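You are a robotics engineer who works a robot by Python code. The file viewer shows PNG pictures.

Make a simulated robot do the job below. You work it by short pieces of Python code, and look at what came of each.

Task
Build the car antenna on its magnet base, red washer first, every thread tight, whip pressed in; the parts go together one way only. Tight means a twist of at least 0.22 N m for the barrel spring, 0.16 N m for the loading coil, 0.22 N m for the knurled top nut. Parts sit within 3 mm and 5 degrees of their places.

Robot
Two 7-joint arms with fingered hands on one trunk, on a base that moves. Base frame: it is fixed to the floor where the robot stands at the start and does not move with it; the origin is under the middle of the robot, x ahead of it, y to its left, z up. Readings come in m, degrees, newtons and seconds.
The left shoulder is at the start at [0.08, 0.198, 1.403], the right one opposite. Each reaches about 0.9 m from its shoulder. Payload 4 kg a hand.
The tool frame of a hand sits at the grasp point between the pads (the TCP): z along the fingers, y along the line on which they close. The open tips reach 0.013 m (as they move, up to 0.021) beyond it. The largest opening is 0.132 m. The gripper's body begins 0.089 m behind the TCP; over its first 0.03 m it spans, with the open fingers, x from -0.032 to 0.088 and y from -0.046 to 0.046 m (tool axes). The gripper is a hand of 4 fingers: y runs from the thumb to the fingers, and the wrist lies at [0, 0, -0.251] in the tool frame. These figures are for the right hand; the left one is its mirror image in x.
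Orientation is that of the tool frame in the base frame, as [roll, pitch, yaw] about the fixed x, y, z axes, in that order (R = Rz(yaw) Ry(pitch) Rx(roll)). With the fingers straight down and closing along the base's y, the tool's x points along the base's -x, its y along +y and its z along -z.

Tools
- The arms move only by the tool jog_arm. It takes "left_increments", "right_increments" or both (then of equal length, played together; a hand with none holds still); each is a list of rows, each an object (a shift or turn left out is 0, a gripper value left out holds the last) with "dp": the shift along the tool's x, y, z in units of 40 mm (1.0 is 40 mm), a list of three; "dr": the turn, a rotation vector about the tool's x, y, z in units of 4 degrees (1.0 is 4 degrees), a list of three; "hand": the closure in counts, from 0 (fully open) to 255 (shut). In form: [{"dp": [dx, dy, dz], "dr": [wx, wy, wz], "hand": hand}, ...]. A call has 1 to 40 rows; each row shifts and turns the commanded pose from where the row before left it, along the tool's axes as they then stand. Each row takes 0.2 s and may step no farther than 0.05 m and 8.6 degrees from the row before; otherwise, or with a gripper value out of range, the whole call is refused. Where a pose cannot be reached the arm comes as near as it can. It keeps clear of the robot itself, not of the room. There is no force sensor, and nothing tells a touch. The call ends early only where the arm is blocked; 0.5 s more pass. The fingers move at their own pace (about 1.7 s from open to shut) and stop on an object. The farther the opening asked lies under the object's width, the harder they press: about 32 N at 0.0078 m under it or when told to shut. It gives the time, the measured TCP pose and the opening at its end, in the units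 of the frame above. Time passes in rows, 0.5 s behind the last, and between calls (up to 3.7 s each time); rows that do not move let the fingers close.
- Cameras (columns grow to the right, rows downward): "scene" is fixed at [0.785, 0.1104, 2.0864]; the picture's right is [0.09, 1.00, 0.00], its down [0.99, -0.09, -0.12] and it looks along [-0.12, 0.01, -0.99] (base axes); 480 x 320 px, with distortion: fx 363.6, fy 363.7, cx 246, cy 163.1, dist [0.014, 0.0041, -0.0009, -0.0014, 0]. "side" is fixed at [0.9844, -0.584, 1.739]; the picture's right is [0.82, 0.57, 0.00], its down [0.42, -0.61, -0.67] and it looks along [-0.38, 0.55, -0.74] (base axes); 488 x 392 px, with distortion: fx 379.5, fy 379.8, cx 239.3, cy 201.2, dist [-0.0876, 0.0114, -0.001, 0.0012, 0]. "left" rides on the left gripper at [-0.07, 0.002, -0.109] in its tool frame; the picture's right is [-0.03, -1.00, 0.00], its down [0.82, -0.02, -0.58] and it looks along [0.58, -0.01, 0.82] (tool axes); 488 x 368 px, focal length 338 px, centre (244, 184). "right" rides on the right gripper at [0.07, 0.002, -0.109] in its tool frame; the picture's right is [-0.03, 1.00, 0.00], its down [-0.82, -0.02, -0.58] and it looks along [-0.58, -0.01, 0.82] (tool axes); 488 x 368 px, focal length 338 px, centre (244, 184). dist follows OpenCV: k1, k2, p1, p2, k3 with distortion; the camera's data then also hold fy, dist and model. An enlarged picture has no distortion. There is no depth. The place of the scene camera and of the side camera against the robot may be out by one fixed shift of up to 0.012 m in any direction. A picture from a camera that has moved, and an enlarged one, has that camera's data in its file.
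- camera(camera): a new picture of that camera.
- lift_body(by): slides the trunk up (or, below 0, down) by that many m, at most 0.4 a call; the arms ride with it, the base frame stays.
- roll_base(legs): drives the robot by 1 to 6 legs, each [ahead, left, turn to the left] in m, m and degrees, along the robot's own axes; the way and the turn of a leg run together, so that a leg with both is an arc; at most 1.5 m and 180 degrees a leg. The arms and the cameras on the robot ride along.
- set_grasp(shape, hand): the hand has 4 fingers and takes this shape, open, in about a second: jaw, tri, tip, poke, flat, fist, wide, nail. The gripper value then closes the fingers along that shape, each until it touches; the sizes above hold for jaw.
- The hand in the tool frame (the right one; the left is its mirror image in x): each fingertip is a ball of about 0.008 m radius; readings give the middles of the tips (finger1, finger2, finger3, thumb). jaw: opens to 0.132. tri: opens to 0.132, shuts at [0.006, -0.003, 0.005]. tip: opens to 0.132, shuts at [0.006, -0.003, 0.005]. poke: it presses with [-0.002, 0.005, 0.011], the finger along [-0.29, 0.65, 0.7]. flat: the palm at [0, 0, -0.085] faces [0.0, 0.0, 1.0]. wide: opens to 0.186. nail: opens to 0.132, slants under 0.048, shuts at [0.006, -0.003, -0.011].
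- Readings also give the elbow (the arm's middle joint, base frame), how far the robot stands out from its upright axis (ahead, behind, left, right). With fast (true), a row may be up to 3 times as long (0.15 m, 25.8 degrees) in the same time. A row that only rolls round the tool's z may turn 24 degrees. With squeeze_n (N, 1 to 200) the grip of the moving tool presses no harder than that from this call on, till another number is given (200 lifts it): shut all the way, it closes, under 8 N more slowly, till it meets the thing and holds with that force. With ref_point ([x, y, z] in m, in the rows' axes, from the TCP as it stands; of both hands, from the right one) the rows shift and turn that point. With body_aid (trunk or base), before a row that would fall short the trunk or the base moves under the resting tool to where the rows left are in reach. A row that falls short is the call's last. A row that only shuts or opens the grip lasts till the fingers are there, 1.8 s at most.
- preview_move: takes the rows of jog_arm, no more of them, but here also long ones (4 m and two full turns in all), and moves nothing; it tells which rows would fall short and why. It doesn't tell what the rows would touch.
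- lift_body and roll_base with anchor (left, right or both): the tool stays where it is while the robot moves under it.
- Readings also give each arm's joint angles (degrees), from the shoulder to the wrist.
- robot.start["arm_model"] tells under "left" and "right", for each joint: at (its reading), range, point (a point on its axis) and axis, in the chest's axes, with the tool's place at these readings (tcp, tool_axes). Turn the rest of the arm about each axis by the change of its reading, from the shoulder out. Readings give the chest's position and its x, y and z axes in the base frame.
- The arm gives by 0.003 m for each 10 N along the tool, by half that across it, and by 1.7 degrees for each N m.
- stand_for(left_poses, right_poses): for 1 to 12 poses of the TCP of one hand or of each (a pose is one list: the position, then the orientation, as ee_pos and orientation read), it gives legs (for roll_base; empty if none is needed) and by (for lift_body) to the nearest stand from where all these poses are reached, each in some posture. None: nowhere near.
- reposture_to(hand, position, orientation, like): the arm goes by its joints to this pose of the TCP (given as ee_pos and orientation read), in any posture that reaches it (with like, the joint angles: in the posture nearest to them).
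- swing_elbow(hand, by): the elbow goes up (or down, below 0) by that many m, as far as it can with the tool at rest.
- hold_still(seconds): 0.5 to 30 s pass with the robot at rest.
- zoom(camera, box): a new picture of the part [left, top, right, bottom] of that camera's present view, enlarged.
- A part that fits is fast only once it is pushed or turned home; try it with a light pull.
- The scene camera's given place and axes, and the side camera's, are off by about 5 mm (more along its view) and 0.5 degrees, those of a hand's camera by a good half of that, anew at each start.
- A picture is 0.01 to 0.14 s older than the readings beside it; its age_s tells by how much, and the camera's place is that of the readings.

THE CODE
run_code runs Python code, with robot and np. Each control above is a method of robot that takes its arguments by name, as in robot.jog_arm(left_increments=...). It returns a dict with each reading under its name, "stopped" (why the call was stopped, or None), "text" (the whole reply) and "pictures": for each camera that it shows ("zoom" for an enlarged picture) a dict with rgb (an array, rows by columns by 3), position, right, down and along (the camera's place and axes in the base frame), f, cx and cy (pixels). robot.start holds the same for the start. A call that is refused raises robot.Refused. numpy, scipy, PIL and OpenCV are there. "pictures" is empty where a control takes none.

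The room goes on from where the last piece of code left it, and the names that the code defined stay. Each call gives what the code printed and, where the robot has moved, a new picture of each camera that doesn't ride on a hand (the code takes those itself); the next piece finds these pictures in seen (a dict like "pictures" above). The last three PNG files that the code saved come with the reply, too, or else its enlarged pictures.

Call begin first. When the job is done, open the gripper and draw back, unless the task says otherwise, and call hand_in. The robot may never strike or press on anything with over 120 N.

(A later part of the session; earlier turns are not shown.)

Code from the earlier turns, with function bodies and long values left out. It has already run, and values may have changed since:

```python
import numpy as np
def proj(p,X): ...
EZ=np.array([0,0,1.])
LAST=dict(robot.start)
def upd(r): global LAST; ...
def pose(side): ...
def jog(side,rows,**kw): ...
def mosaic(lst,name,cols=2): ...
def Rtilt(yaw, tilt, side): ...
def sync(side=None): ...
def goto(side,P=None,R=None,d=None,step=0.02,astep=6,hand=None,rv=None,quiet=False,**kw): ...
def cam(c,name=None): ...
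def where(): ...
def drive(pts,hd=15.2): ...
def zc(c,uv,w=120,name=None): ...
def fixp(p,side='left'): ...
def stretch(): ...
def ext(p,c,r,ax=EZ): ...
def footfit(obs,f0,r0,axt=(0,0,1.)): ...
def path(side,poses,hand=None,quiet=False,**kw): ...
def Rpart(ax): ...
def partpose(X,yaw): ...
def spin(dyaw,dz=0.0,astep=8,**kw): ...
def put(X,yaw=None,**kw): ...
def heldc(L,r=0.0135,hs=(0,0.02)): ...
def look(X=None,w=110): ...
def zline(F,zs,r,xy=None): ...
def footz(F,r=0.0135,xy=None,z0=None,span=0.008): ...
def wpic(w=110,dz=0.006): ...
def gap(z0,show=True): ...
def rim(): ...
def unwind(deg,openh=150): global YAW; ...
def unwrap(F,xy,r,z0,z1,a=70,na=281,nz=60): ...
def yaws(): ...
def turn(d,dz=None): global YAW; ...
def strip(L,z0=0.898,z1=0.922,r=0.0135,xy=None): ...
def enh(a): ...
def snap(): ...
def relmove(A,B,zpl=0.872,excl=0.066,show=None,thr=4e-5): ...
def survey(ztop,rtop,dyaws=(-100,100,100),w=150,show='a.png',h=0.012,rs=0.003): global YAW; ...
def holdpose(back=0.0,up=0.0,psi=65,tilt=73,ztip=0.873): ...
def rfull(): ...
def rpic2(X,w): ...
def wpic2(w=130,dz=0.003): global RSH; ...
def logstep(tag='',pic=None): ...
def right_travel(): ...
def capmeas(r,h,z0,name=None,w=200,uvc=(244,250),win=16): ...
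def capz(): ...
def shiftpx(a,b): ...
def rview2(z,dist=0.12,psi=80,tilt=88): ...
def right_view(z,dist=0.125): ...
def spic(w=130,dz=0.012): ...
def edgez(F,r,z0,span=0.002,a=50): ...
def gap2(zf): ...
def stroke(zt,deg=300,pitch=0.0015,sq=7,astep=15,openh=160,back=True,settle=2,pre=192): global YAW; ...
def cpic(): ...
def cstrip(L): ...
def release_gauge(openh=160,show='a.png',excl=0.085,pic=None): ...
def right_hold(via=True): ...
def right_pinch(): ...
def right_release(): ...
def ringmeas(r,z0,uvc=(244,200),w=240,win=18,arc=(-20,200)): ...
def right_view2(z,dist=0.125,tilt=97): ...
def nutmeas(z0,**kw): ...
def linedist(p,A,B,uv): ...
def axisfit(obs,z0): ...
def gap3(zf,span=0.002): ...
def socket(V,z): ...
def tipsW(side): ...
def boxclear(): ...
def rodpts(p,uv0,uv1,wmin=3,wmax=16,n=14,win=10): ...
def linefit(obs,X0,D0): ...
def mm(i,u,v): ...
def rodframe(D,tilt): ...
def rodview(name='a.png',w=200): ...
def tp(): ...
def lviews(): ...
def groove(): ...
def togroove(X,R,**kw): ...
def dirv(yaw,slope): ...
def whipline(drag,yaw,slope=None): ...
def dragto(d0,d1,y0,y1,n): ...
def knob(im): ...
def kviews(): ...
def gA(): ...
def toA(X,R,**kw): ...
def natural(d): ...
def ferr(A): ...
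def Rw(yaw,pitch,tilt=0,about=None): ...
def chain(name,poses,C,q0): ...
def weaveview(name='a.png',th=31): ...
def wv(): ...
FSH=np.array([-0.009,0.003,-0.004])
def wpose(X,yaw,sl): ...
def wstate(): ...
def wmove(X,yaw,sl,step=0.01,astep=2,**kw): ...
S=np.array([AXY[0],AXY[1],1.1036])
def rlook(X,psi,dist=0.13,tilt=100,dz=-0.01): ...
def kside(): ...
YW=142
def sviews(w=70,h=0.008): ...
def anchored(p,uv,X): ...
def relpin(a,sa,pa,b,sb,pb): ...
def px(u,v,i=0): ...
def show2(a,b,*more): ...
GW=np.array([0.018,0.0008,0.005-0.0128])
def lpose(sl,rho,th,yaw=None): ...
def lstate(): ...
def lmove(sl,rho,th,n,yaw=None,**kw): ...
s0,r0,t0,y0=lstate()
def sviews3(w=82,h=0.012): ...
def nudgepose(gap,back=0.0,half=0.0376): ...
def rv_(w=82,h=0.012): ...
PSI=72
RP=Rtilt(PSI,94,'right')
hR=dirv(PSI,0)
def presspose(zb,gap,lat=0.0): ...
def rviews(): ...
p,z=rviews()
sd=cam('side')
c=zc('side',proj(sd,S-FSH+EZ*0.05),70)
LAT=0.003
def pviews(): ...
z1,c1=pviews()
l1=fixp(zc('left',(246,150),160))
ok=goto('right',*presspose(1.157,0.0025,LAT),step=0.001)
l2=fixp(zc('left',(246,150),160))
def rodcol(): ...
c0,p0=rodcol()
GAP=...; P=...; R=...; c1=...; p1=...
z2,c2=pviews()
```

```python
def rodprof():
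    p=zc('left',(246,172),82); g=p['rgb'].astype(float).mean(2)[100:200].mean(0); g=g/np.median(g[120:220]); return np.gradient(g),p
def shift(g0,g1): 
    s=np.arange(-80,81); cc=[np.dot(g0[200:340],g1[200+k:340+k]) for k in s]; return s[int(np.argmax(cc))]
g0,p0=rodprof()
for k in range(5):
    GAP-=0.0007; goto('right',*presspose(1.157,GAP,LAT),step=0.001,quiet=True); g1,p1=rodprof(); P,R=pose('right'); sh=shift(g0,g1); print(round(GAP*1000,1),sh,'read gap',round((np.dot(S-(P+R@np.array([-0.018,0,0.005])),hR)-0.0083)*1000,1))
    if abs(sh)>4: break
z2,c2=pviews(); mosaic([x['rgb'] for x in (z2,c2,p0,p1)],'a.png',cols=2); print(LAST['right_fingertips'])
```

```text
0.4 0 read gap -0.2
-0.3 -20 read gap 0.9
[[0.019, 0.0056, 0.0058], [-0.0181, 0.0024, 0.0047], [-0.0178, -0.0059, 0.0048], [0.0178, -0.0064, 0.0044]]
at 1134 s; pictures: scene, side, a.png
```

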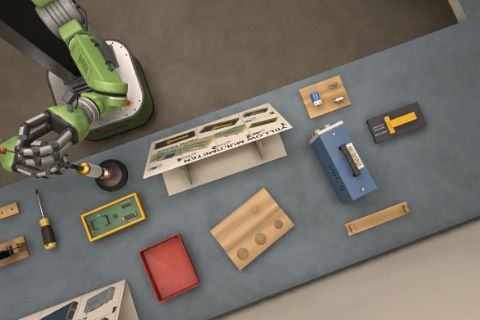

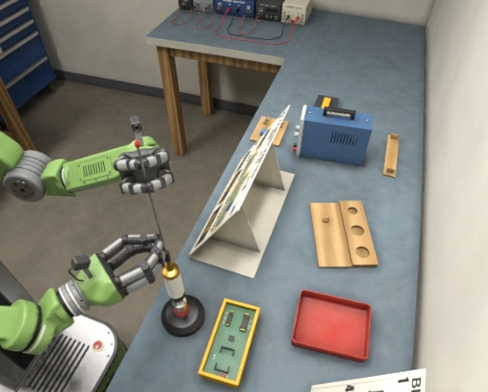

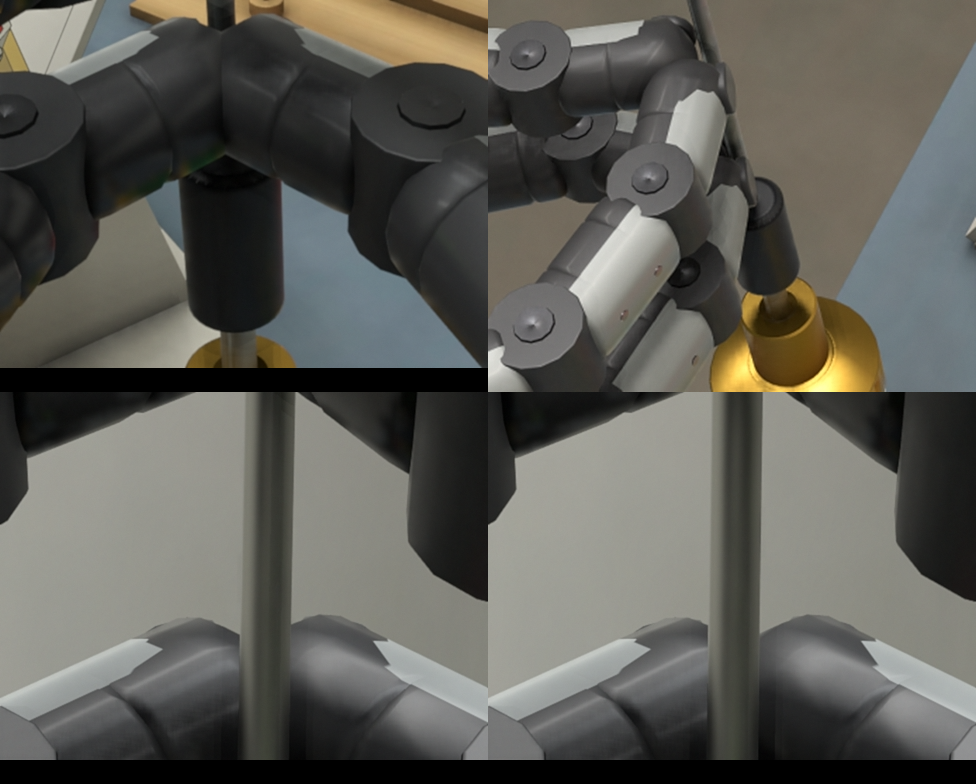

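```python
def zavg(side): return (pose(side)[0][2])
PL=[]
def plog(tag):
    z=zc('right',(244,250),160); sd=cam('side'); c=zc('side',proj(sd,S-FSH+EZ*0.02),50); g1,p1=rodprof()
    P,R=pose('right'); cz=LAST['chest position'][2]
    PL.append(dict(z=z,c=c,P=P,cz=cz))
    print(tag,'TCP z',round(P[2],4),'chest',cz,'diff',round((P[2]-cz)*1000,1),'xy',((P-S)[:2]*1000).round(1),'rod',shift(g0,g1),'tips',(np.array(LAST['right_fingertips'])[1:3]*1000).round(1).tolist())
plog('start')
for d in (0.006,0.003,0.003):
    r=upd(robot.lift_body(by=-d)); plog(f'-{d}')
    if r['stopped']: print(r['text']); break
mosaic([x['z']['rgb'] for x in PL]+[x['c']['rgb'] for x in PL],'a.png',cols=4)
```

```text
start TCP z 1.1753 chest 1.43 diff -254.7 xy [ -1.9 -15.4] rod -21 tips [[-18.1, 2.4, 4.7], [-17.8, -5.9, 4.8]]
-0.006 TCP z 1.1694 chest 1.423 diff -253.6 xy [ -1.  -14.3] rod -33 tips [[-17.9, 2.0, 3.8], [-17.8, -5.9, 4.8]]
-0.003 TCP z 1.1659 chest 1.4197 diff -253.8 xy [ -1.8 -13.5] rod -33 tips [[-17.9, 2.0, 3.8], [-17.8, -5.9, 4.8]]
-0.003 TCP z 1.1634 chest 1.4169 diff -253.5 xy [ -1.7 -14.5] rod -34 tips [[-17.9, 2.0, 3.8], [-17.8, -5.9, 4.8]]
at 1139 s; pictures: scene, side, a.png
```

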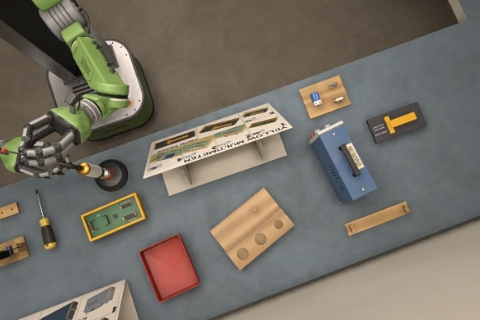

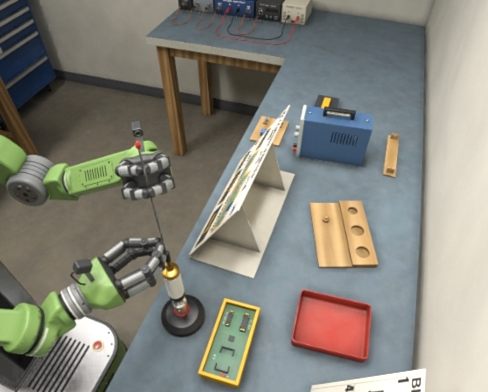

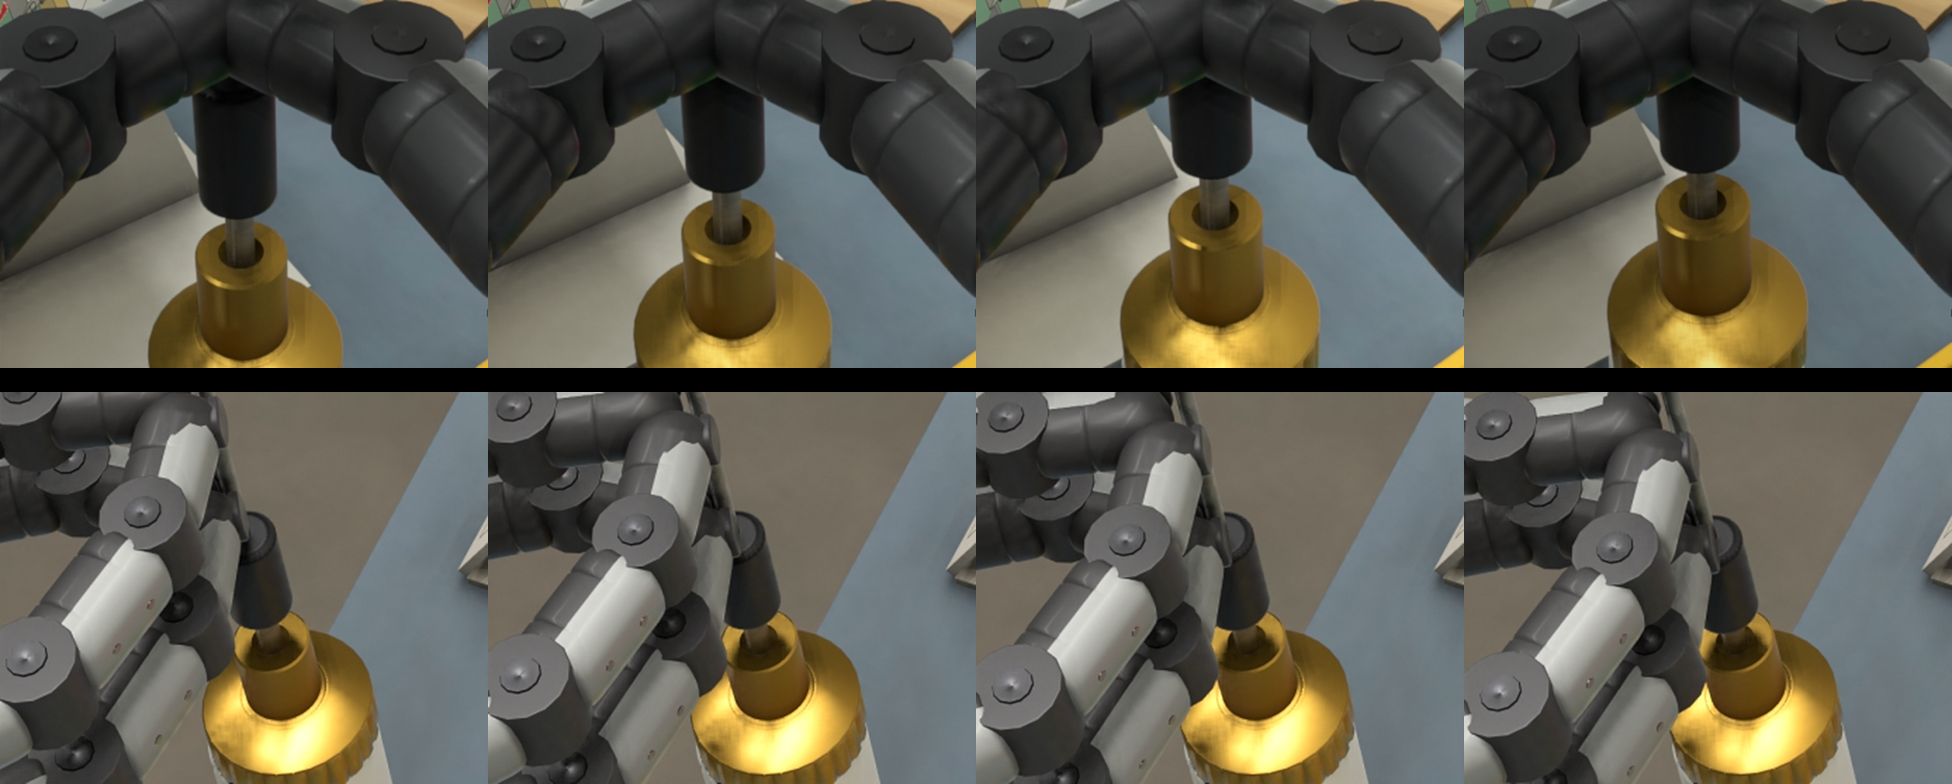

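```python
n0=len(PL)-1
for d in (0.003,0.003,0.003):
    r=upd(robot.lift_body(by=-d)); plog(f'-{d}')
    if r['stopped']: print(r['text']); break
mosaic([x['z']['rgb'] for x in PL[n0:]]+[x['c']['rgb'] for x in PL[n0:]],'a.png',cols=4)
```

```text
-0.003 TCP z 1.1597 chest 1.4127 diff -253.0 xy [ -2.2 -14.2] rod -36 tips [[-17.9, 2.0, 3.8], [-17.8, -5.9, 4.8]]
-0.003 TCP z 1.1581 chest 1.4099 diff -251.8 xy [ -0.9 -16. ] rod -37 tips [[-17.9, 2.0, 3.8], [-17.8, -5.9, 4.8]]
-0.003 TCP z 1.1572 chest 1.4073 diff -250.1 xy [ -3.1 -14.3] rod -36 tips [[-17.9, 2.0, 3.8], [-17.8, -5.9, 4.8]]
at 1144 s; pictures: scene, side, a.png
```

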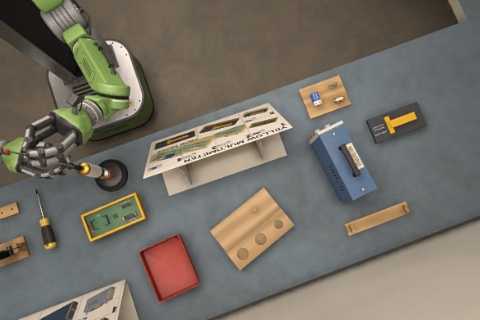

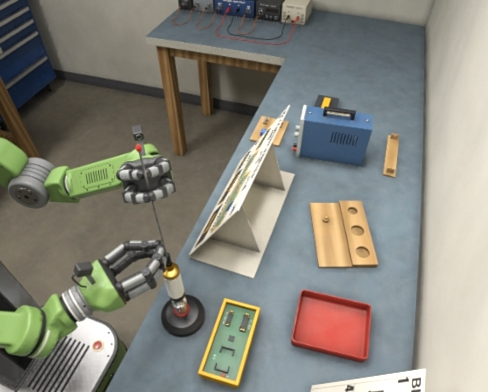

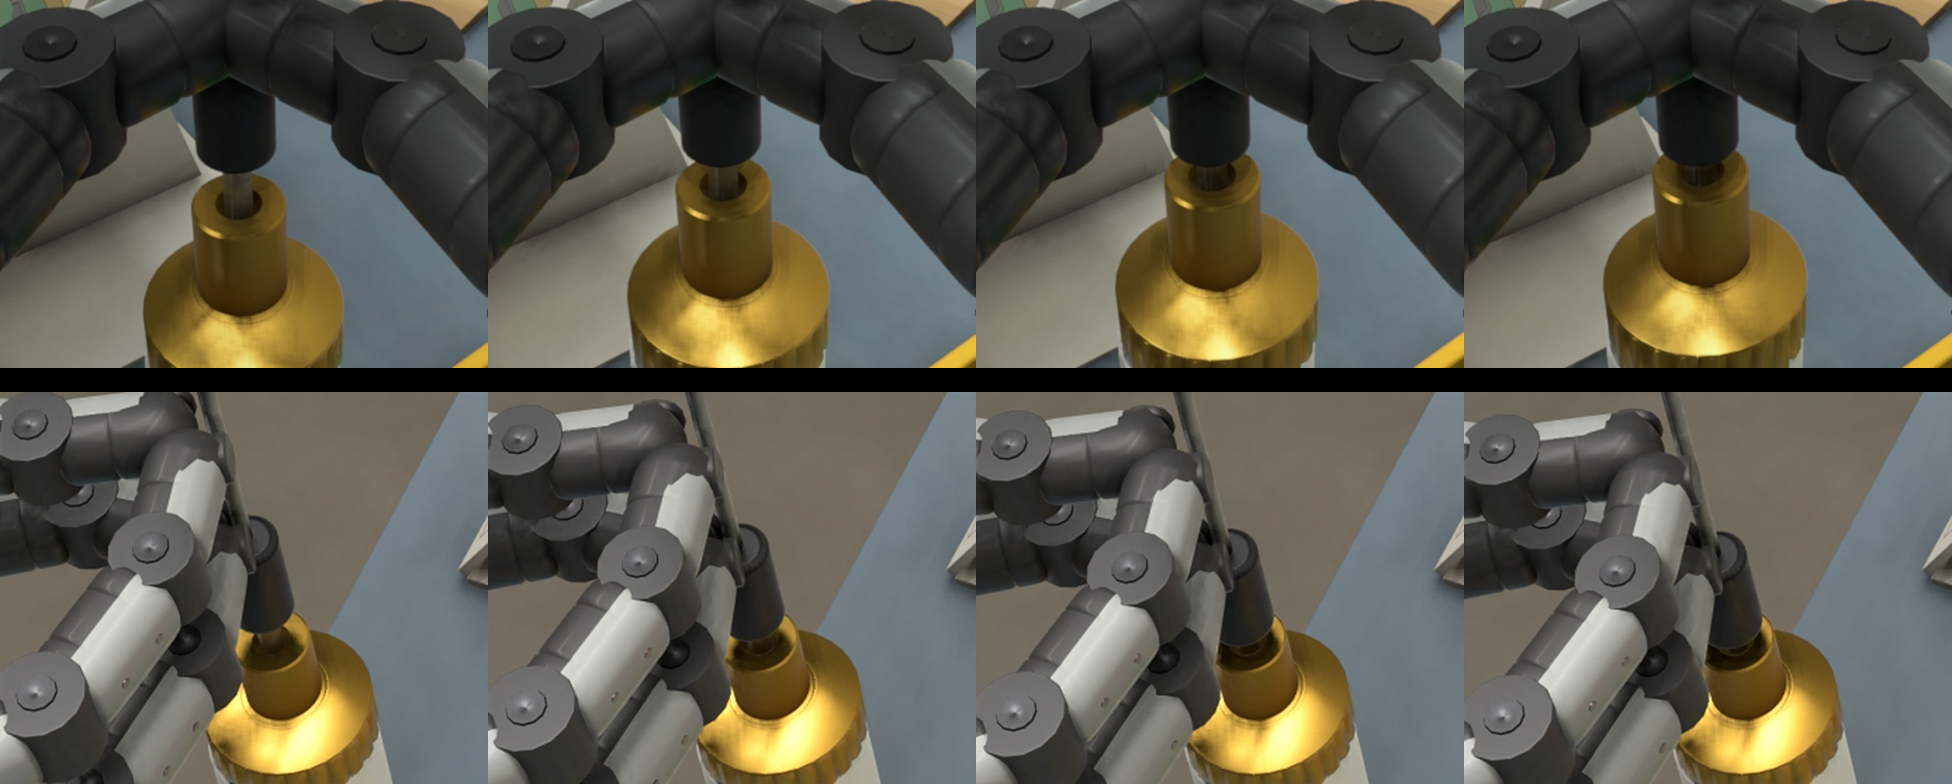

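```python
n0=len(PL)-1
for d in (0.002,0.002,0.002):
    r=upd(robot.lift_body(by=-d)); plog(f'-{d}'); print('   ori',LAST['right_orientation'])
    if r['stopped']: print(r['text']); break
    if (PL[-1]['P'][2]-PL[-1]['cz'])*1000>-246.5: break
mosaic([x['z']['rgb'] for x in PL[n0:]]+[x['c']['rgb'] for x in PL[n0:]],'a.png',cols=len(PL)-n0)
```

```text
-0.002 TCP z 1.1569 chest 1.4065 diff -249.6 xy [ -3.1 -14.2] rod -36 tips [[-17.9, 2.0, 3.8], [-17.8, -5.9, 4.8]]
   ori [-1.0, -86.0, -107.1]
-0.002 TCP z 1.1548 chest 1.4044 diff -249.6 xy [ -1.4 -14.6] rod -36 tips [[-17.9, 2.0, 3.8], [-17.8, -5.9, 4.8]]
   ori [-0.8, -85.8, -107.4]
-0.002 TCP z 1.1524 chest 1.4032 diff -250.8 xy [ -1.7 -15. ] rod -36 tips [[-17.9, 2.0, 3.8], [-17.8, -5.9, 4.8]]
   ori [-1.4, -86.0, -106.7]
at 1150 s; pictures: scene, side, a.png
```

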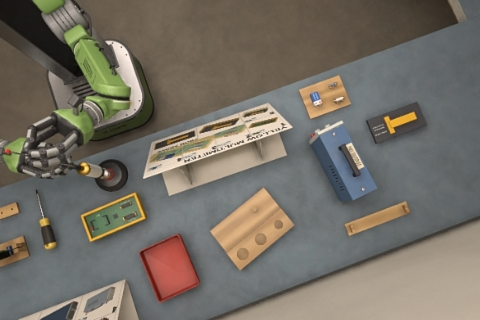

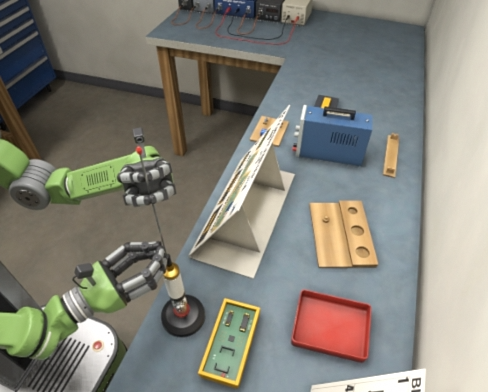

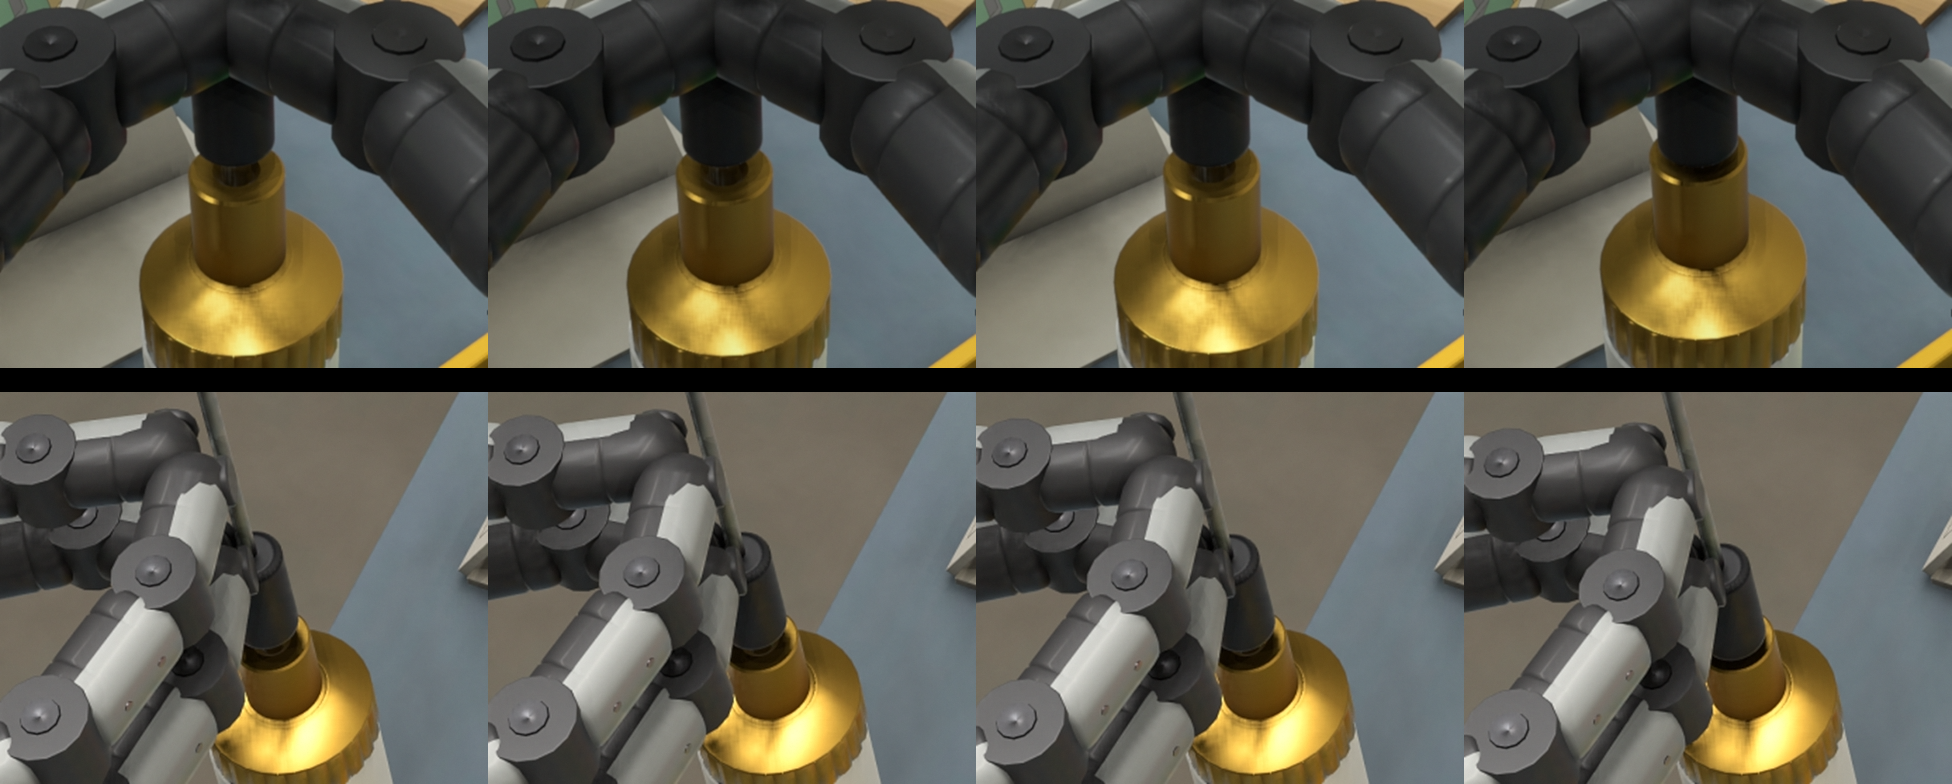

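```python
n0=len(PL)-1
for d in (0.002,0.002,0.002):
    r=upd(robot.lift_body(by=-d)); plog(f'-{d}')
    if r['stopped']: print(r['text']); break
    if (PL[-1]['P'][2]-PL[-1]['cz'])*1000>-247: break
mosaic([x['z']['rgb'] for x in PL[n0:]]+[x['c']['rgb'] for x in PL[n0:]],'a.png',cols=len(PL)-n0)
```

```text
-0.002 TCP z 1.1509 chest 1.4001 diff -249.2 xy [ -2.6 -15.8] rod -33 tips [[-17.9, 2.0, 3.8], [-17.8, -5.9, 4.8]]
-0.002 TCP z 1.1507 chest 1.3997 diff -249.0 xy [ -2.6 -16. ] rod -33 tips [[-17.9, 2.0, 3.8], [-17.8, -5.9, 4.8]]
-0.002 TCP z 1.1507 chest 1.3975 diff -246.8 xy [ -2.6 -16.1] rod -30 tips [[-17.9, 2.0, 3.8], [-17.8, -5.9, 4.8]]
at 1155 s; pictures: scene, side, a.png
```

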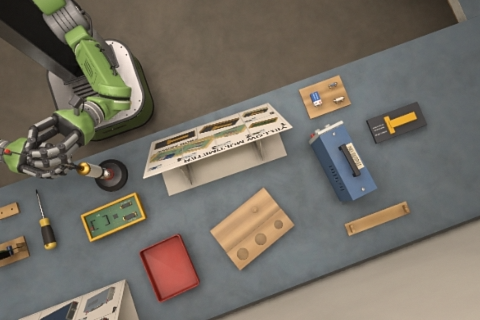

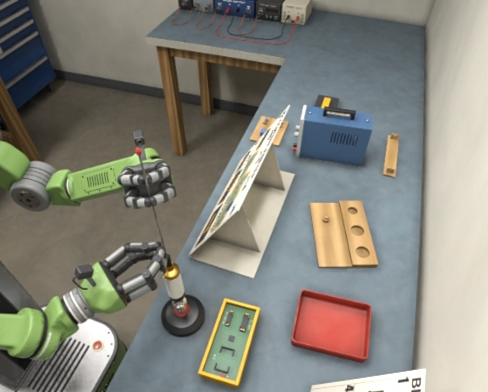

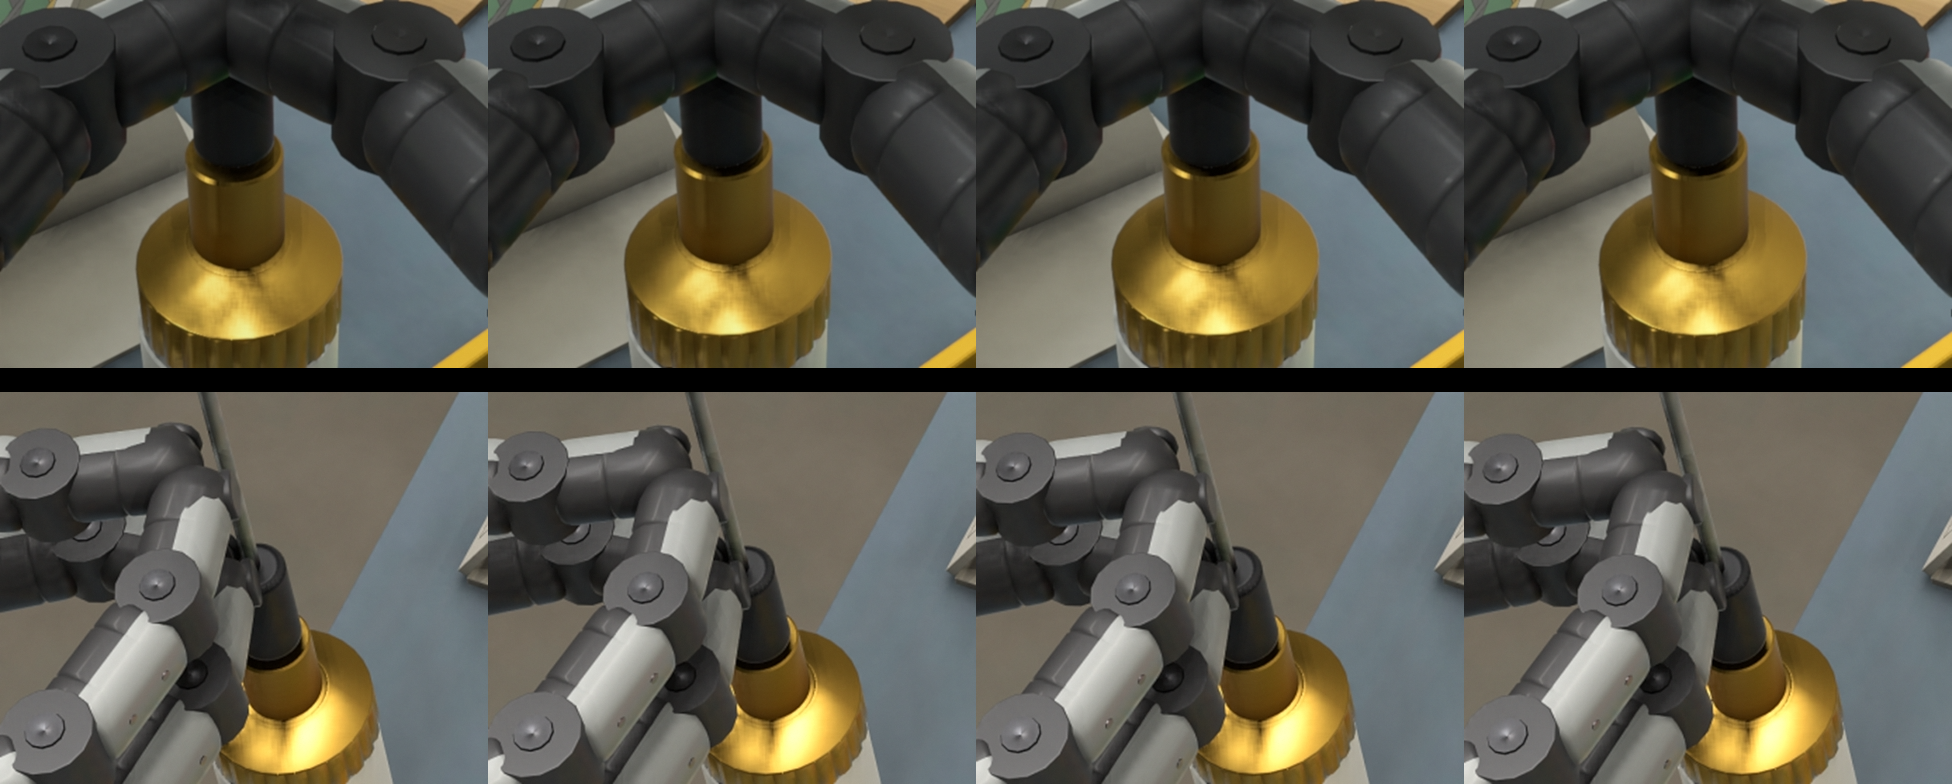

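```python
upd(robot.lift_body(by=0.007)); plog('ease'); upd(robot.lift_body(by=0.008)); plog('off')
sync('right'); sync('left')
ok=goto('right',d=-hR*0.03,step=0.005,quiet=True)
ok=ok and goto('right',d=-hR*0.05,step=0.015,quiet=True,hand=100)
ok=ok and goto('right',*rview2(1.06,0.115,74,101),step=0.015,astep=3,hand=0)
p=cam('right'); print('camera height over nut top',p['position'][2]-S[2]); a=zc('right',proj(p,S+EZ*0.003),82); g1,p1=rodprof(); print('rod',shift(g0,g1))
show2(a,p)
```

```text
ease TCP z 1.1509 chest 1.4033 diff -252.4 xy [ -2.5 -15.8] rod -33 tips [[-17.9, 2.0, 3.8], [-17.8, -5.9, 4.8]]
off TCP z 1.157 chest 1.4092 diff -252.2 xy [ -2.5 -13.1] rod -19 tips [[-17.8, 1.7, 4.6], [-17.8, -5.9, 4.8]]
right t 1164.0 P [ 0.6002 -0.4407  1.0601] B [ 0.4637 -0.5826  1.0601] ori [0.5, -78.9, -106.2] err mm [ 2.3 -1.3  0.1] deg [ 0.07 -0.12  0.29] w 0.1307 q [-3.5, -20.0, 45.3, 51.8, 130.7, -71.1, -2.5] plc 0.487 chest z 1.4108
camera height over nut top 0.0024000000000001798
rod -19
at 1164 s; pictures: scene, side, a.png
```

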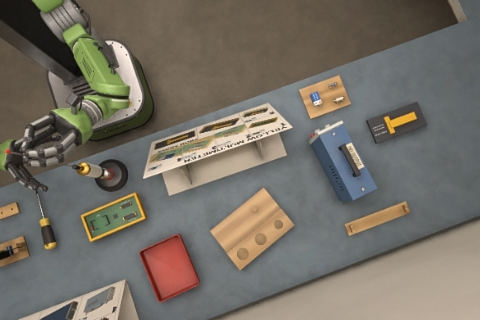

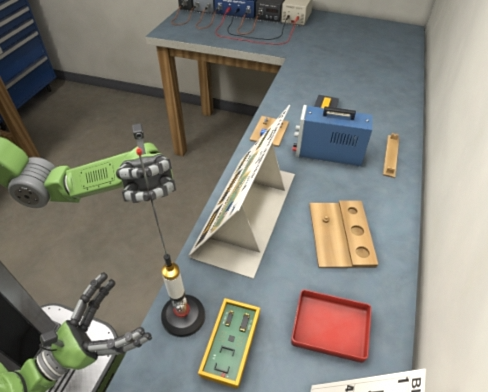

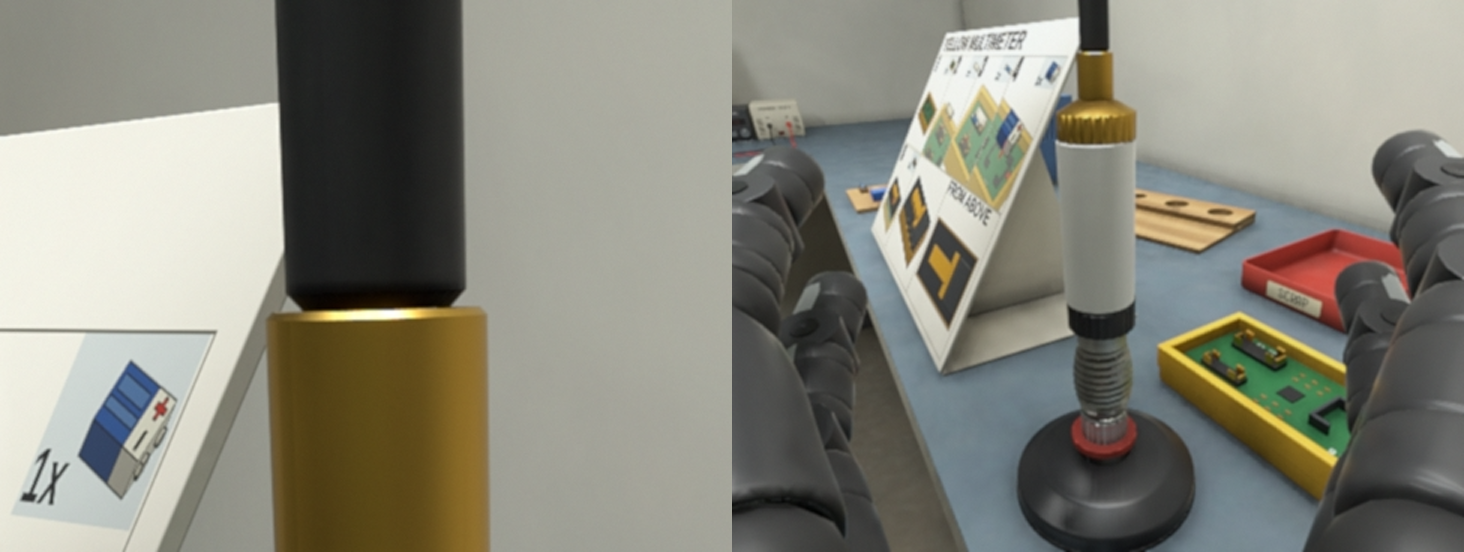

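```python
sync('left'); jog('left',[{'hand':120}]); print(tp())
l0=cam('left')
ok=goto('left',d=dirv(YW,0)*0.035,step=0.006,quiet=True)
l1=cam('left')
ok=ok and goto('left',d=dirv(YW+20,0)*0.05,step=0.012,hand=0)
p=cam('right'); a=zc('right',proj(p,S+EZ*0.003),82)
show2(l0,l1,cam('left'),a)
```

```text
(0.0689, [[42.4, 5.1], [42.3, 5.3], [-43.7, 5.4], [-41.0, 5.5]])
left t 1170.2 P [ 0.5504 -0.2897  1.3279] B [ 0.4552 -0.4239  1.3279] ori [-0.4, 55.6, -38.6] err mm [-1.3  0.6  0.7] deg [0. 0. 0.] w 0.1319 q [26.1, -6.3, 26.3, 93.3, 142.8, -81.2, 37.7] plc 0.269 chest z 1.4093
at 1170 s; pictures: scene, side, a.png
```

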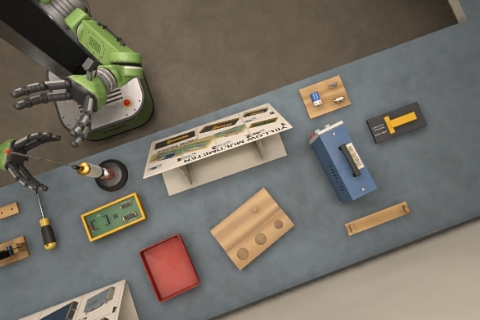

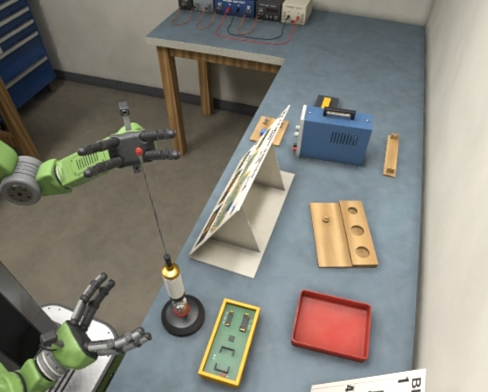

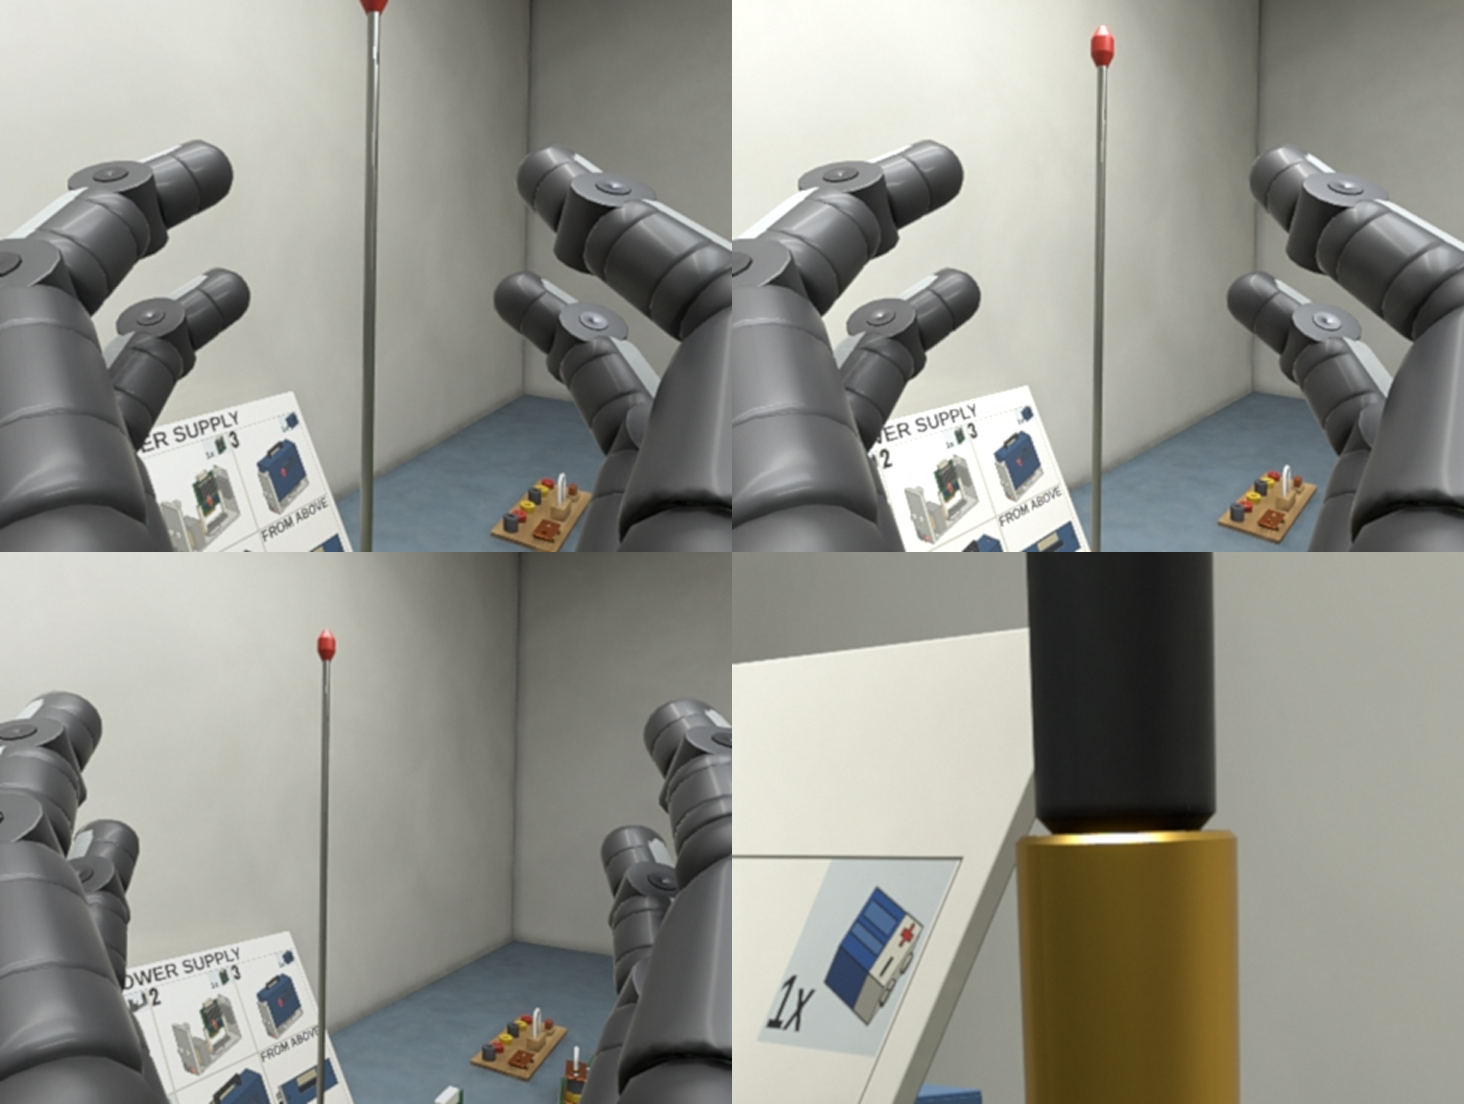

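```python
r = robot.hold_still(seconds=0.5)
print(r['text'])
from PIL import Image
for n in ['right','left']:
    p = robot.camera(camera=n)['pictures'][n]
    Image.fromarray(p['rgb']).save(f'/tmp/fin_{n}.png')
```

```text
time_s: 1170.7
left_ee_pos: [0.5503, -0.2899, 1.328]
left_orientation: [-0.3, 55.5, -38.5]
left_width: 0.1319
left_shape: jaw
left_fingertips: [[-0.0172, 0.0743, 0.0051], [0.0183, 0.0742, 0.0051], [0.0187, -0.0734, 0.0059], [-0.0187, -0.0741, 0.0066]]
left_joint angles: [26.1, -6.3, 26.3, 93.3, 142.8, -81.2, 37.6]
left_elbow: [0.1646, -0.3542, 1.098]
right_ee_pos: [0.5983, -0.4404, 1.0579]
right_orientation: [0.3, -79.0, -106.1]
right_width: 0.1307
right_shape: jaw
right_fingertips: [[0.0183, 0.074, 0.0052], [-0.0179, 0.074, 0.0055], [-0.0179, -0.074, 0.0051], [0.0176, -0.0739, 0.0049]]
right_joint angles: [-3.5, -20.1, 45.4, 51.8, 130.5, -71.1, -2.4]
right_elbow: [0.2558, -0.7715, 1.1184]
trunk travel left (down, up): [-0.82, 0.02]
robot x, y, heading: [0.0804, -0.6158, 14.7]
stands out: [0.623, 0.275, 0.423, 0.275]
chest position: [0.0853, -0.6144, 1.4093]
chest axes: [[0.966, 0.2585, -0.0015], [-0.2585, 0.966, -0.0004], [0.0014, 0.0008, 1.0]]
at 1171 s; pictures: scene, side, fin_right.png, fin_left.png
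```

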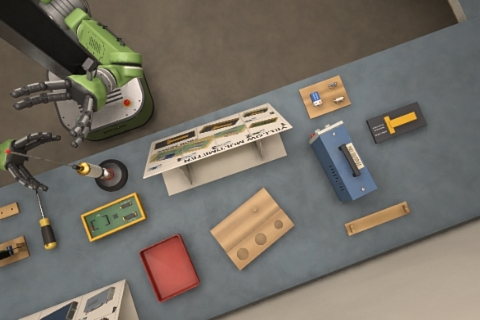

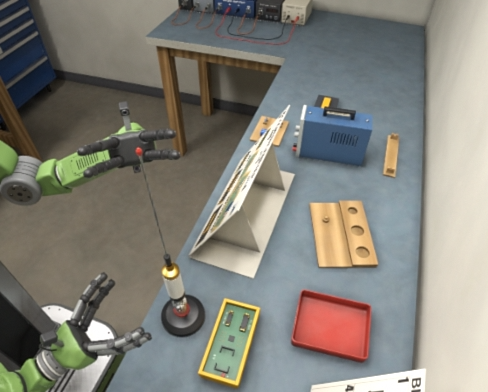

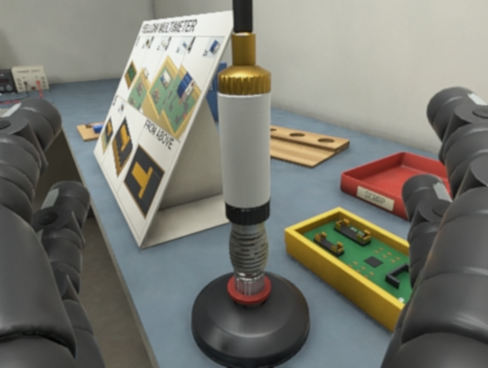

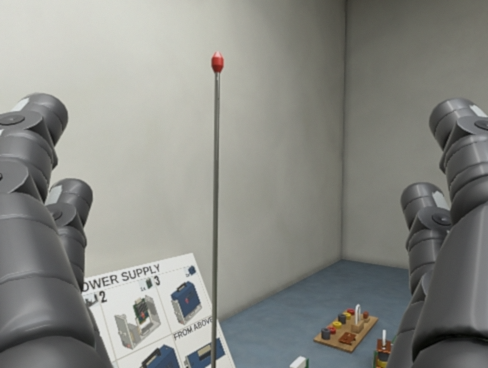

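```python
for i,b in enumerate([[190,190,310,330],[185,10,305,130]]):
    z = robot.zoom(camera='right', box=b)['pictures']['zoom']
    Image.fromarray(z['rgb']).save(f'/tmp/fz{i}.png')
import inspect
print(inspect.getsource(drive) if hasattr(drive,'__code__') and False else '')
print(where())
```

```text
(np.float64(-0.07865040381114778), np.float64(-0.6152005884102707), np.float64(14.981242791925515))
at 1171 s; pictures: fz0.png, fz1.png
```

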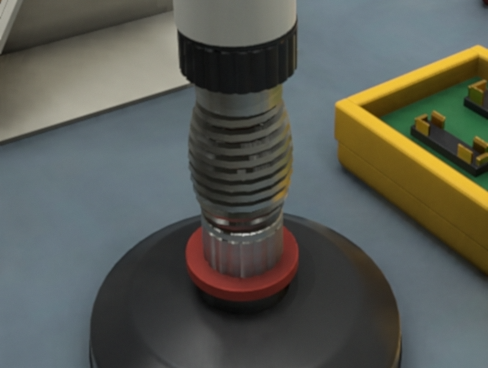

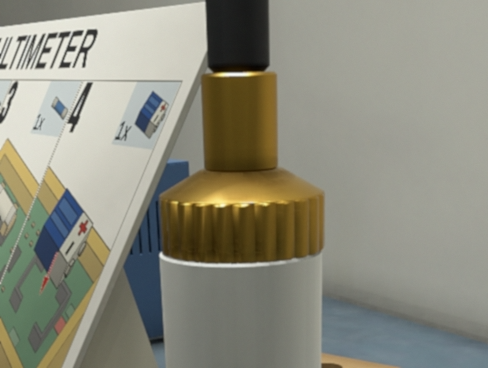

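```python
r = robot.roll_base(legs=[[-0.15,0,0]])
print(r['text'])
r = robot.hold_still(seconds=2)
for n in ['right','left']:
    p = robot.camera(camera=n)['pictures'][n]
    Image.fromarray(p['rgb']).save(f'/tmp/fin_{n}.png')
z = robot.zoom(camera='side', box=[60,130,300,350])['pictures']['zoom']
Image.fromarray(z['rgb']).save('/tmp/fz2.png')
```

```text
time_s: 1172.7
left_ee_pos: [0.4042, -0.329, 1.3263]
left_orientation: [-0.3, 55.5, -38.5]
left_width: 0.1319
left_shape: jaw
left_fingertips: [[-0.0172, 0.0743, 0.0051], [0.0183, 0.0742, 0.0051], [0.0187, -0.0734, 0.0059], [-0.0187, -0.0741, 0.0066]]
left_joint angles: [26.1, -6.2, 26.3, 93.2, 142.8, -81.2, 37.6]
left_elbow: [0.0177, -0.3933, 1.0956]
right_ee_pos: [0.4524, -0.4798, 1.0601]
right_orientation: [0.7, -79.0, -106.3]
right_width: 0.1307
right_shape: jaw
right_fingertips: [[0.0183, 0.074, 0.0052], [-0.0179, 0.074, 0.0055], [-0.0179, -0.074, 0.0051], [0.0176, -0.0739, 0.0049]]
right_joint angles: [-3.5, -19.9, 45.3, 51.6, 130.6, -71.1, -2.5]
right_elbow: [0.1114, -0.8102, 1.1164]
trunk travel left (down, up): [-0.819, 0.021]
robot x, y, heading: [-0.0608, -0.6569, 14.9]
stands out: [0.622, 0.275, 0.423, 0.275]
chest position: [-0.0618, -0.6542, 1.41]
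chest axes: [[0.966, 0.2586, -0.0003], [-0.2586, 0.966, -0.0005], [0.0001, 0.0005, 1.0]]
at 1175 s; pictures: scene, side, fin_right.png, fin_left.png, fz2.png
```

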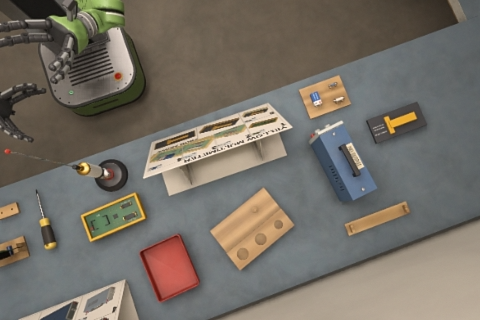

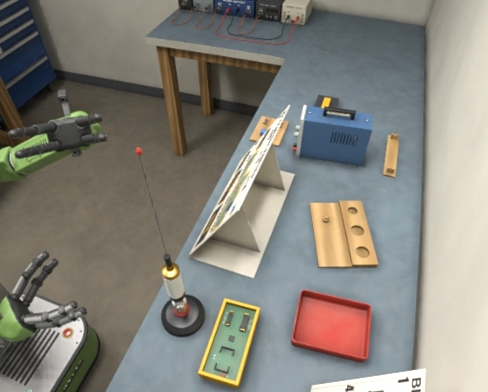

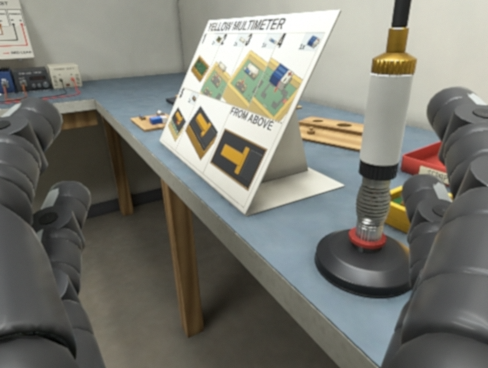

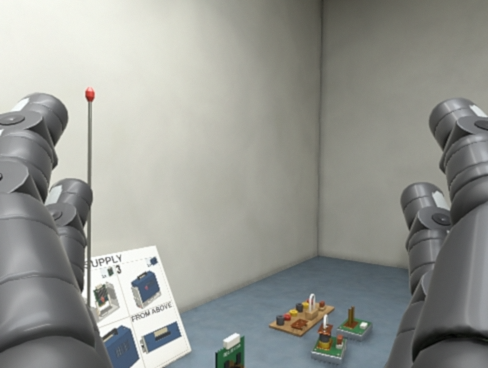

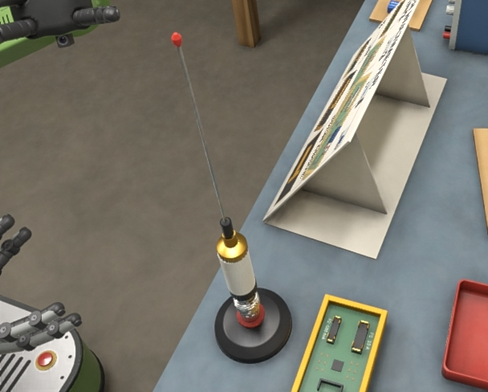

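Request:
hand_in()

```text
Handed in.
```

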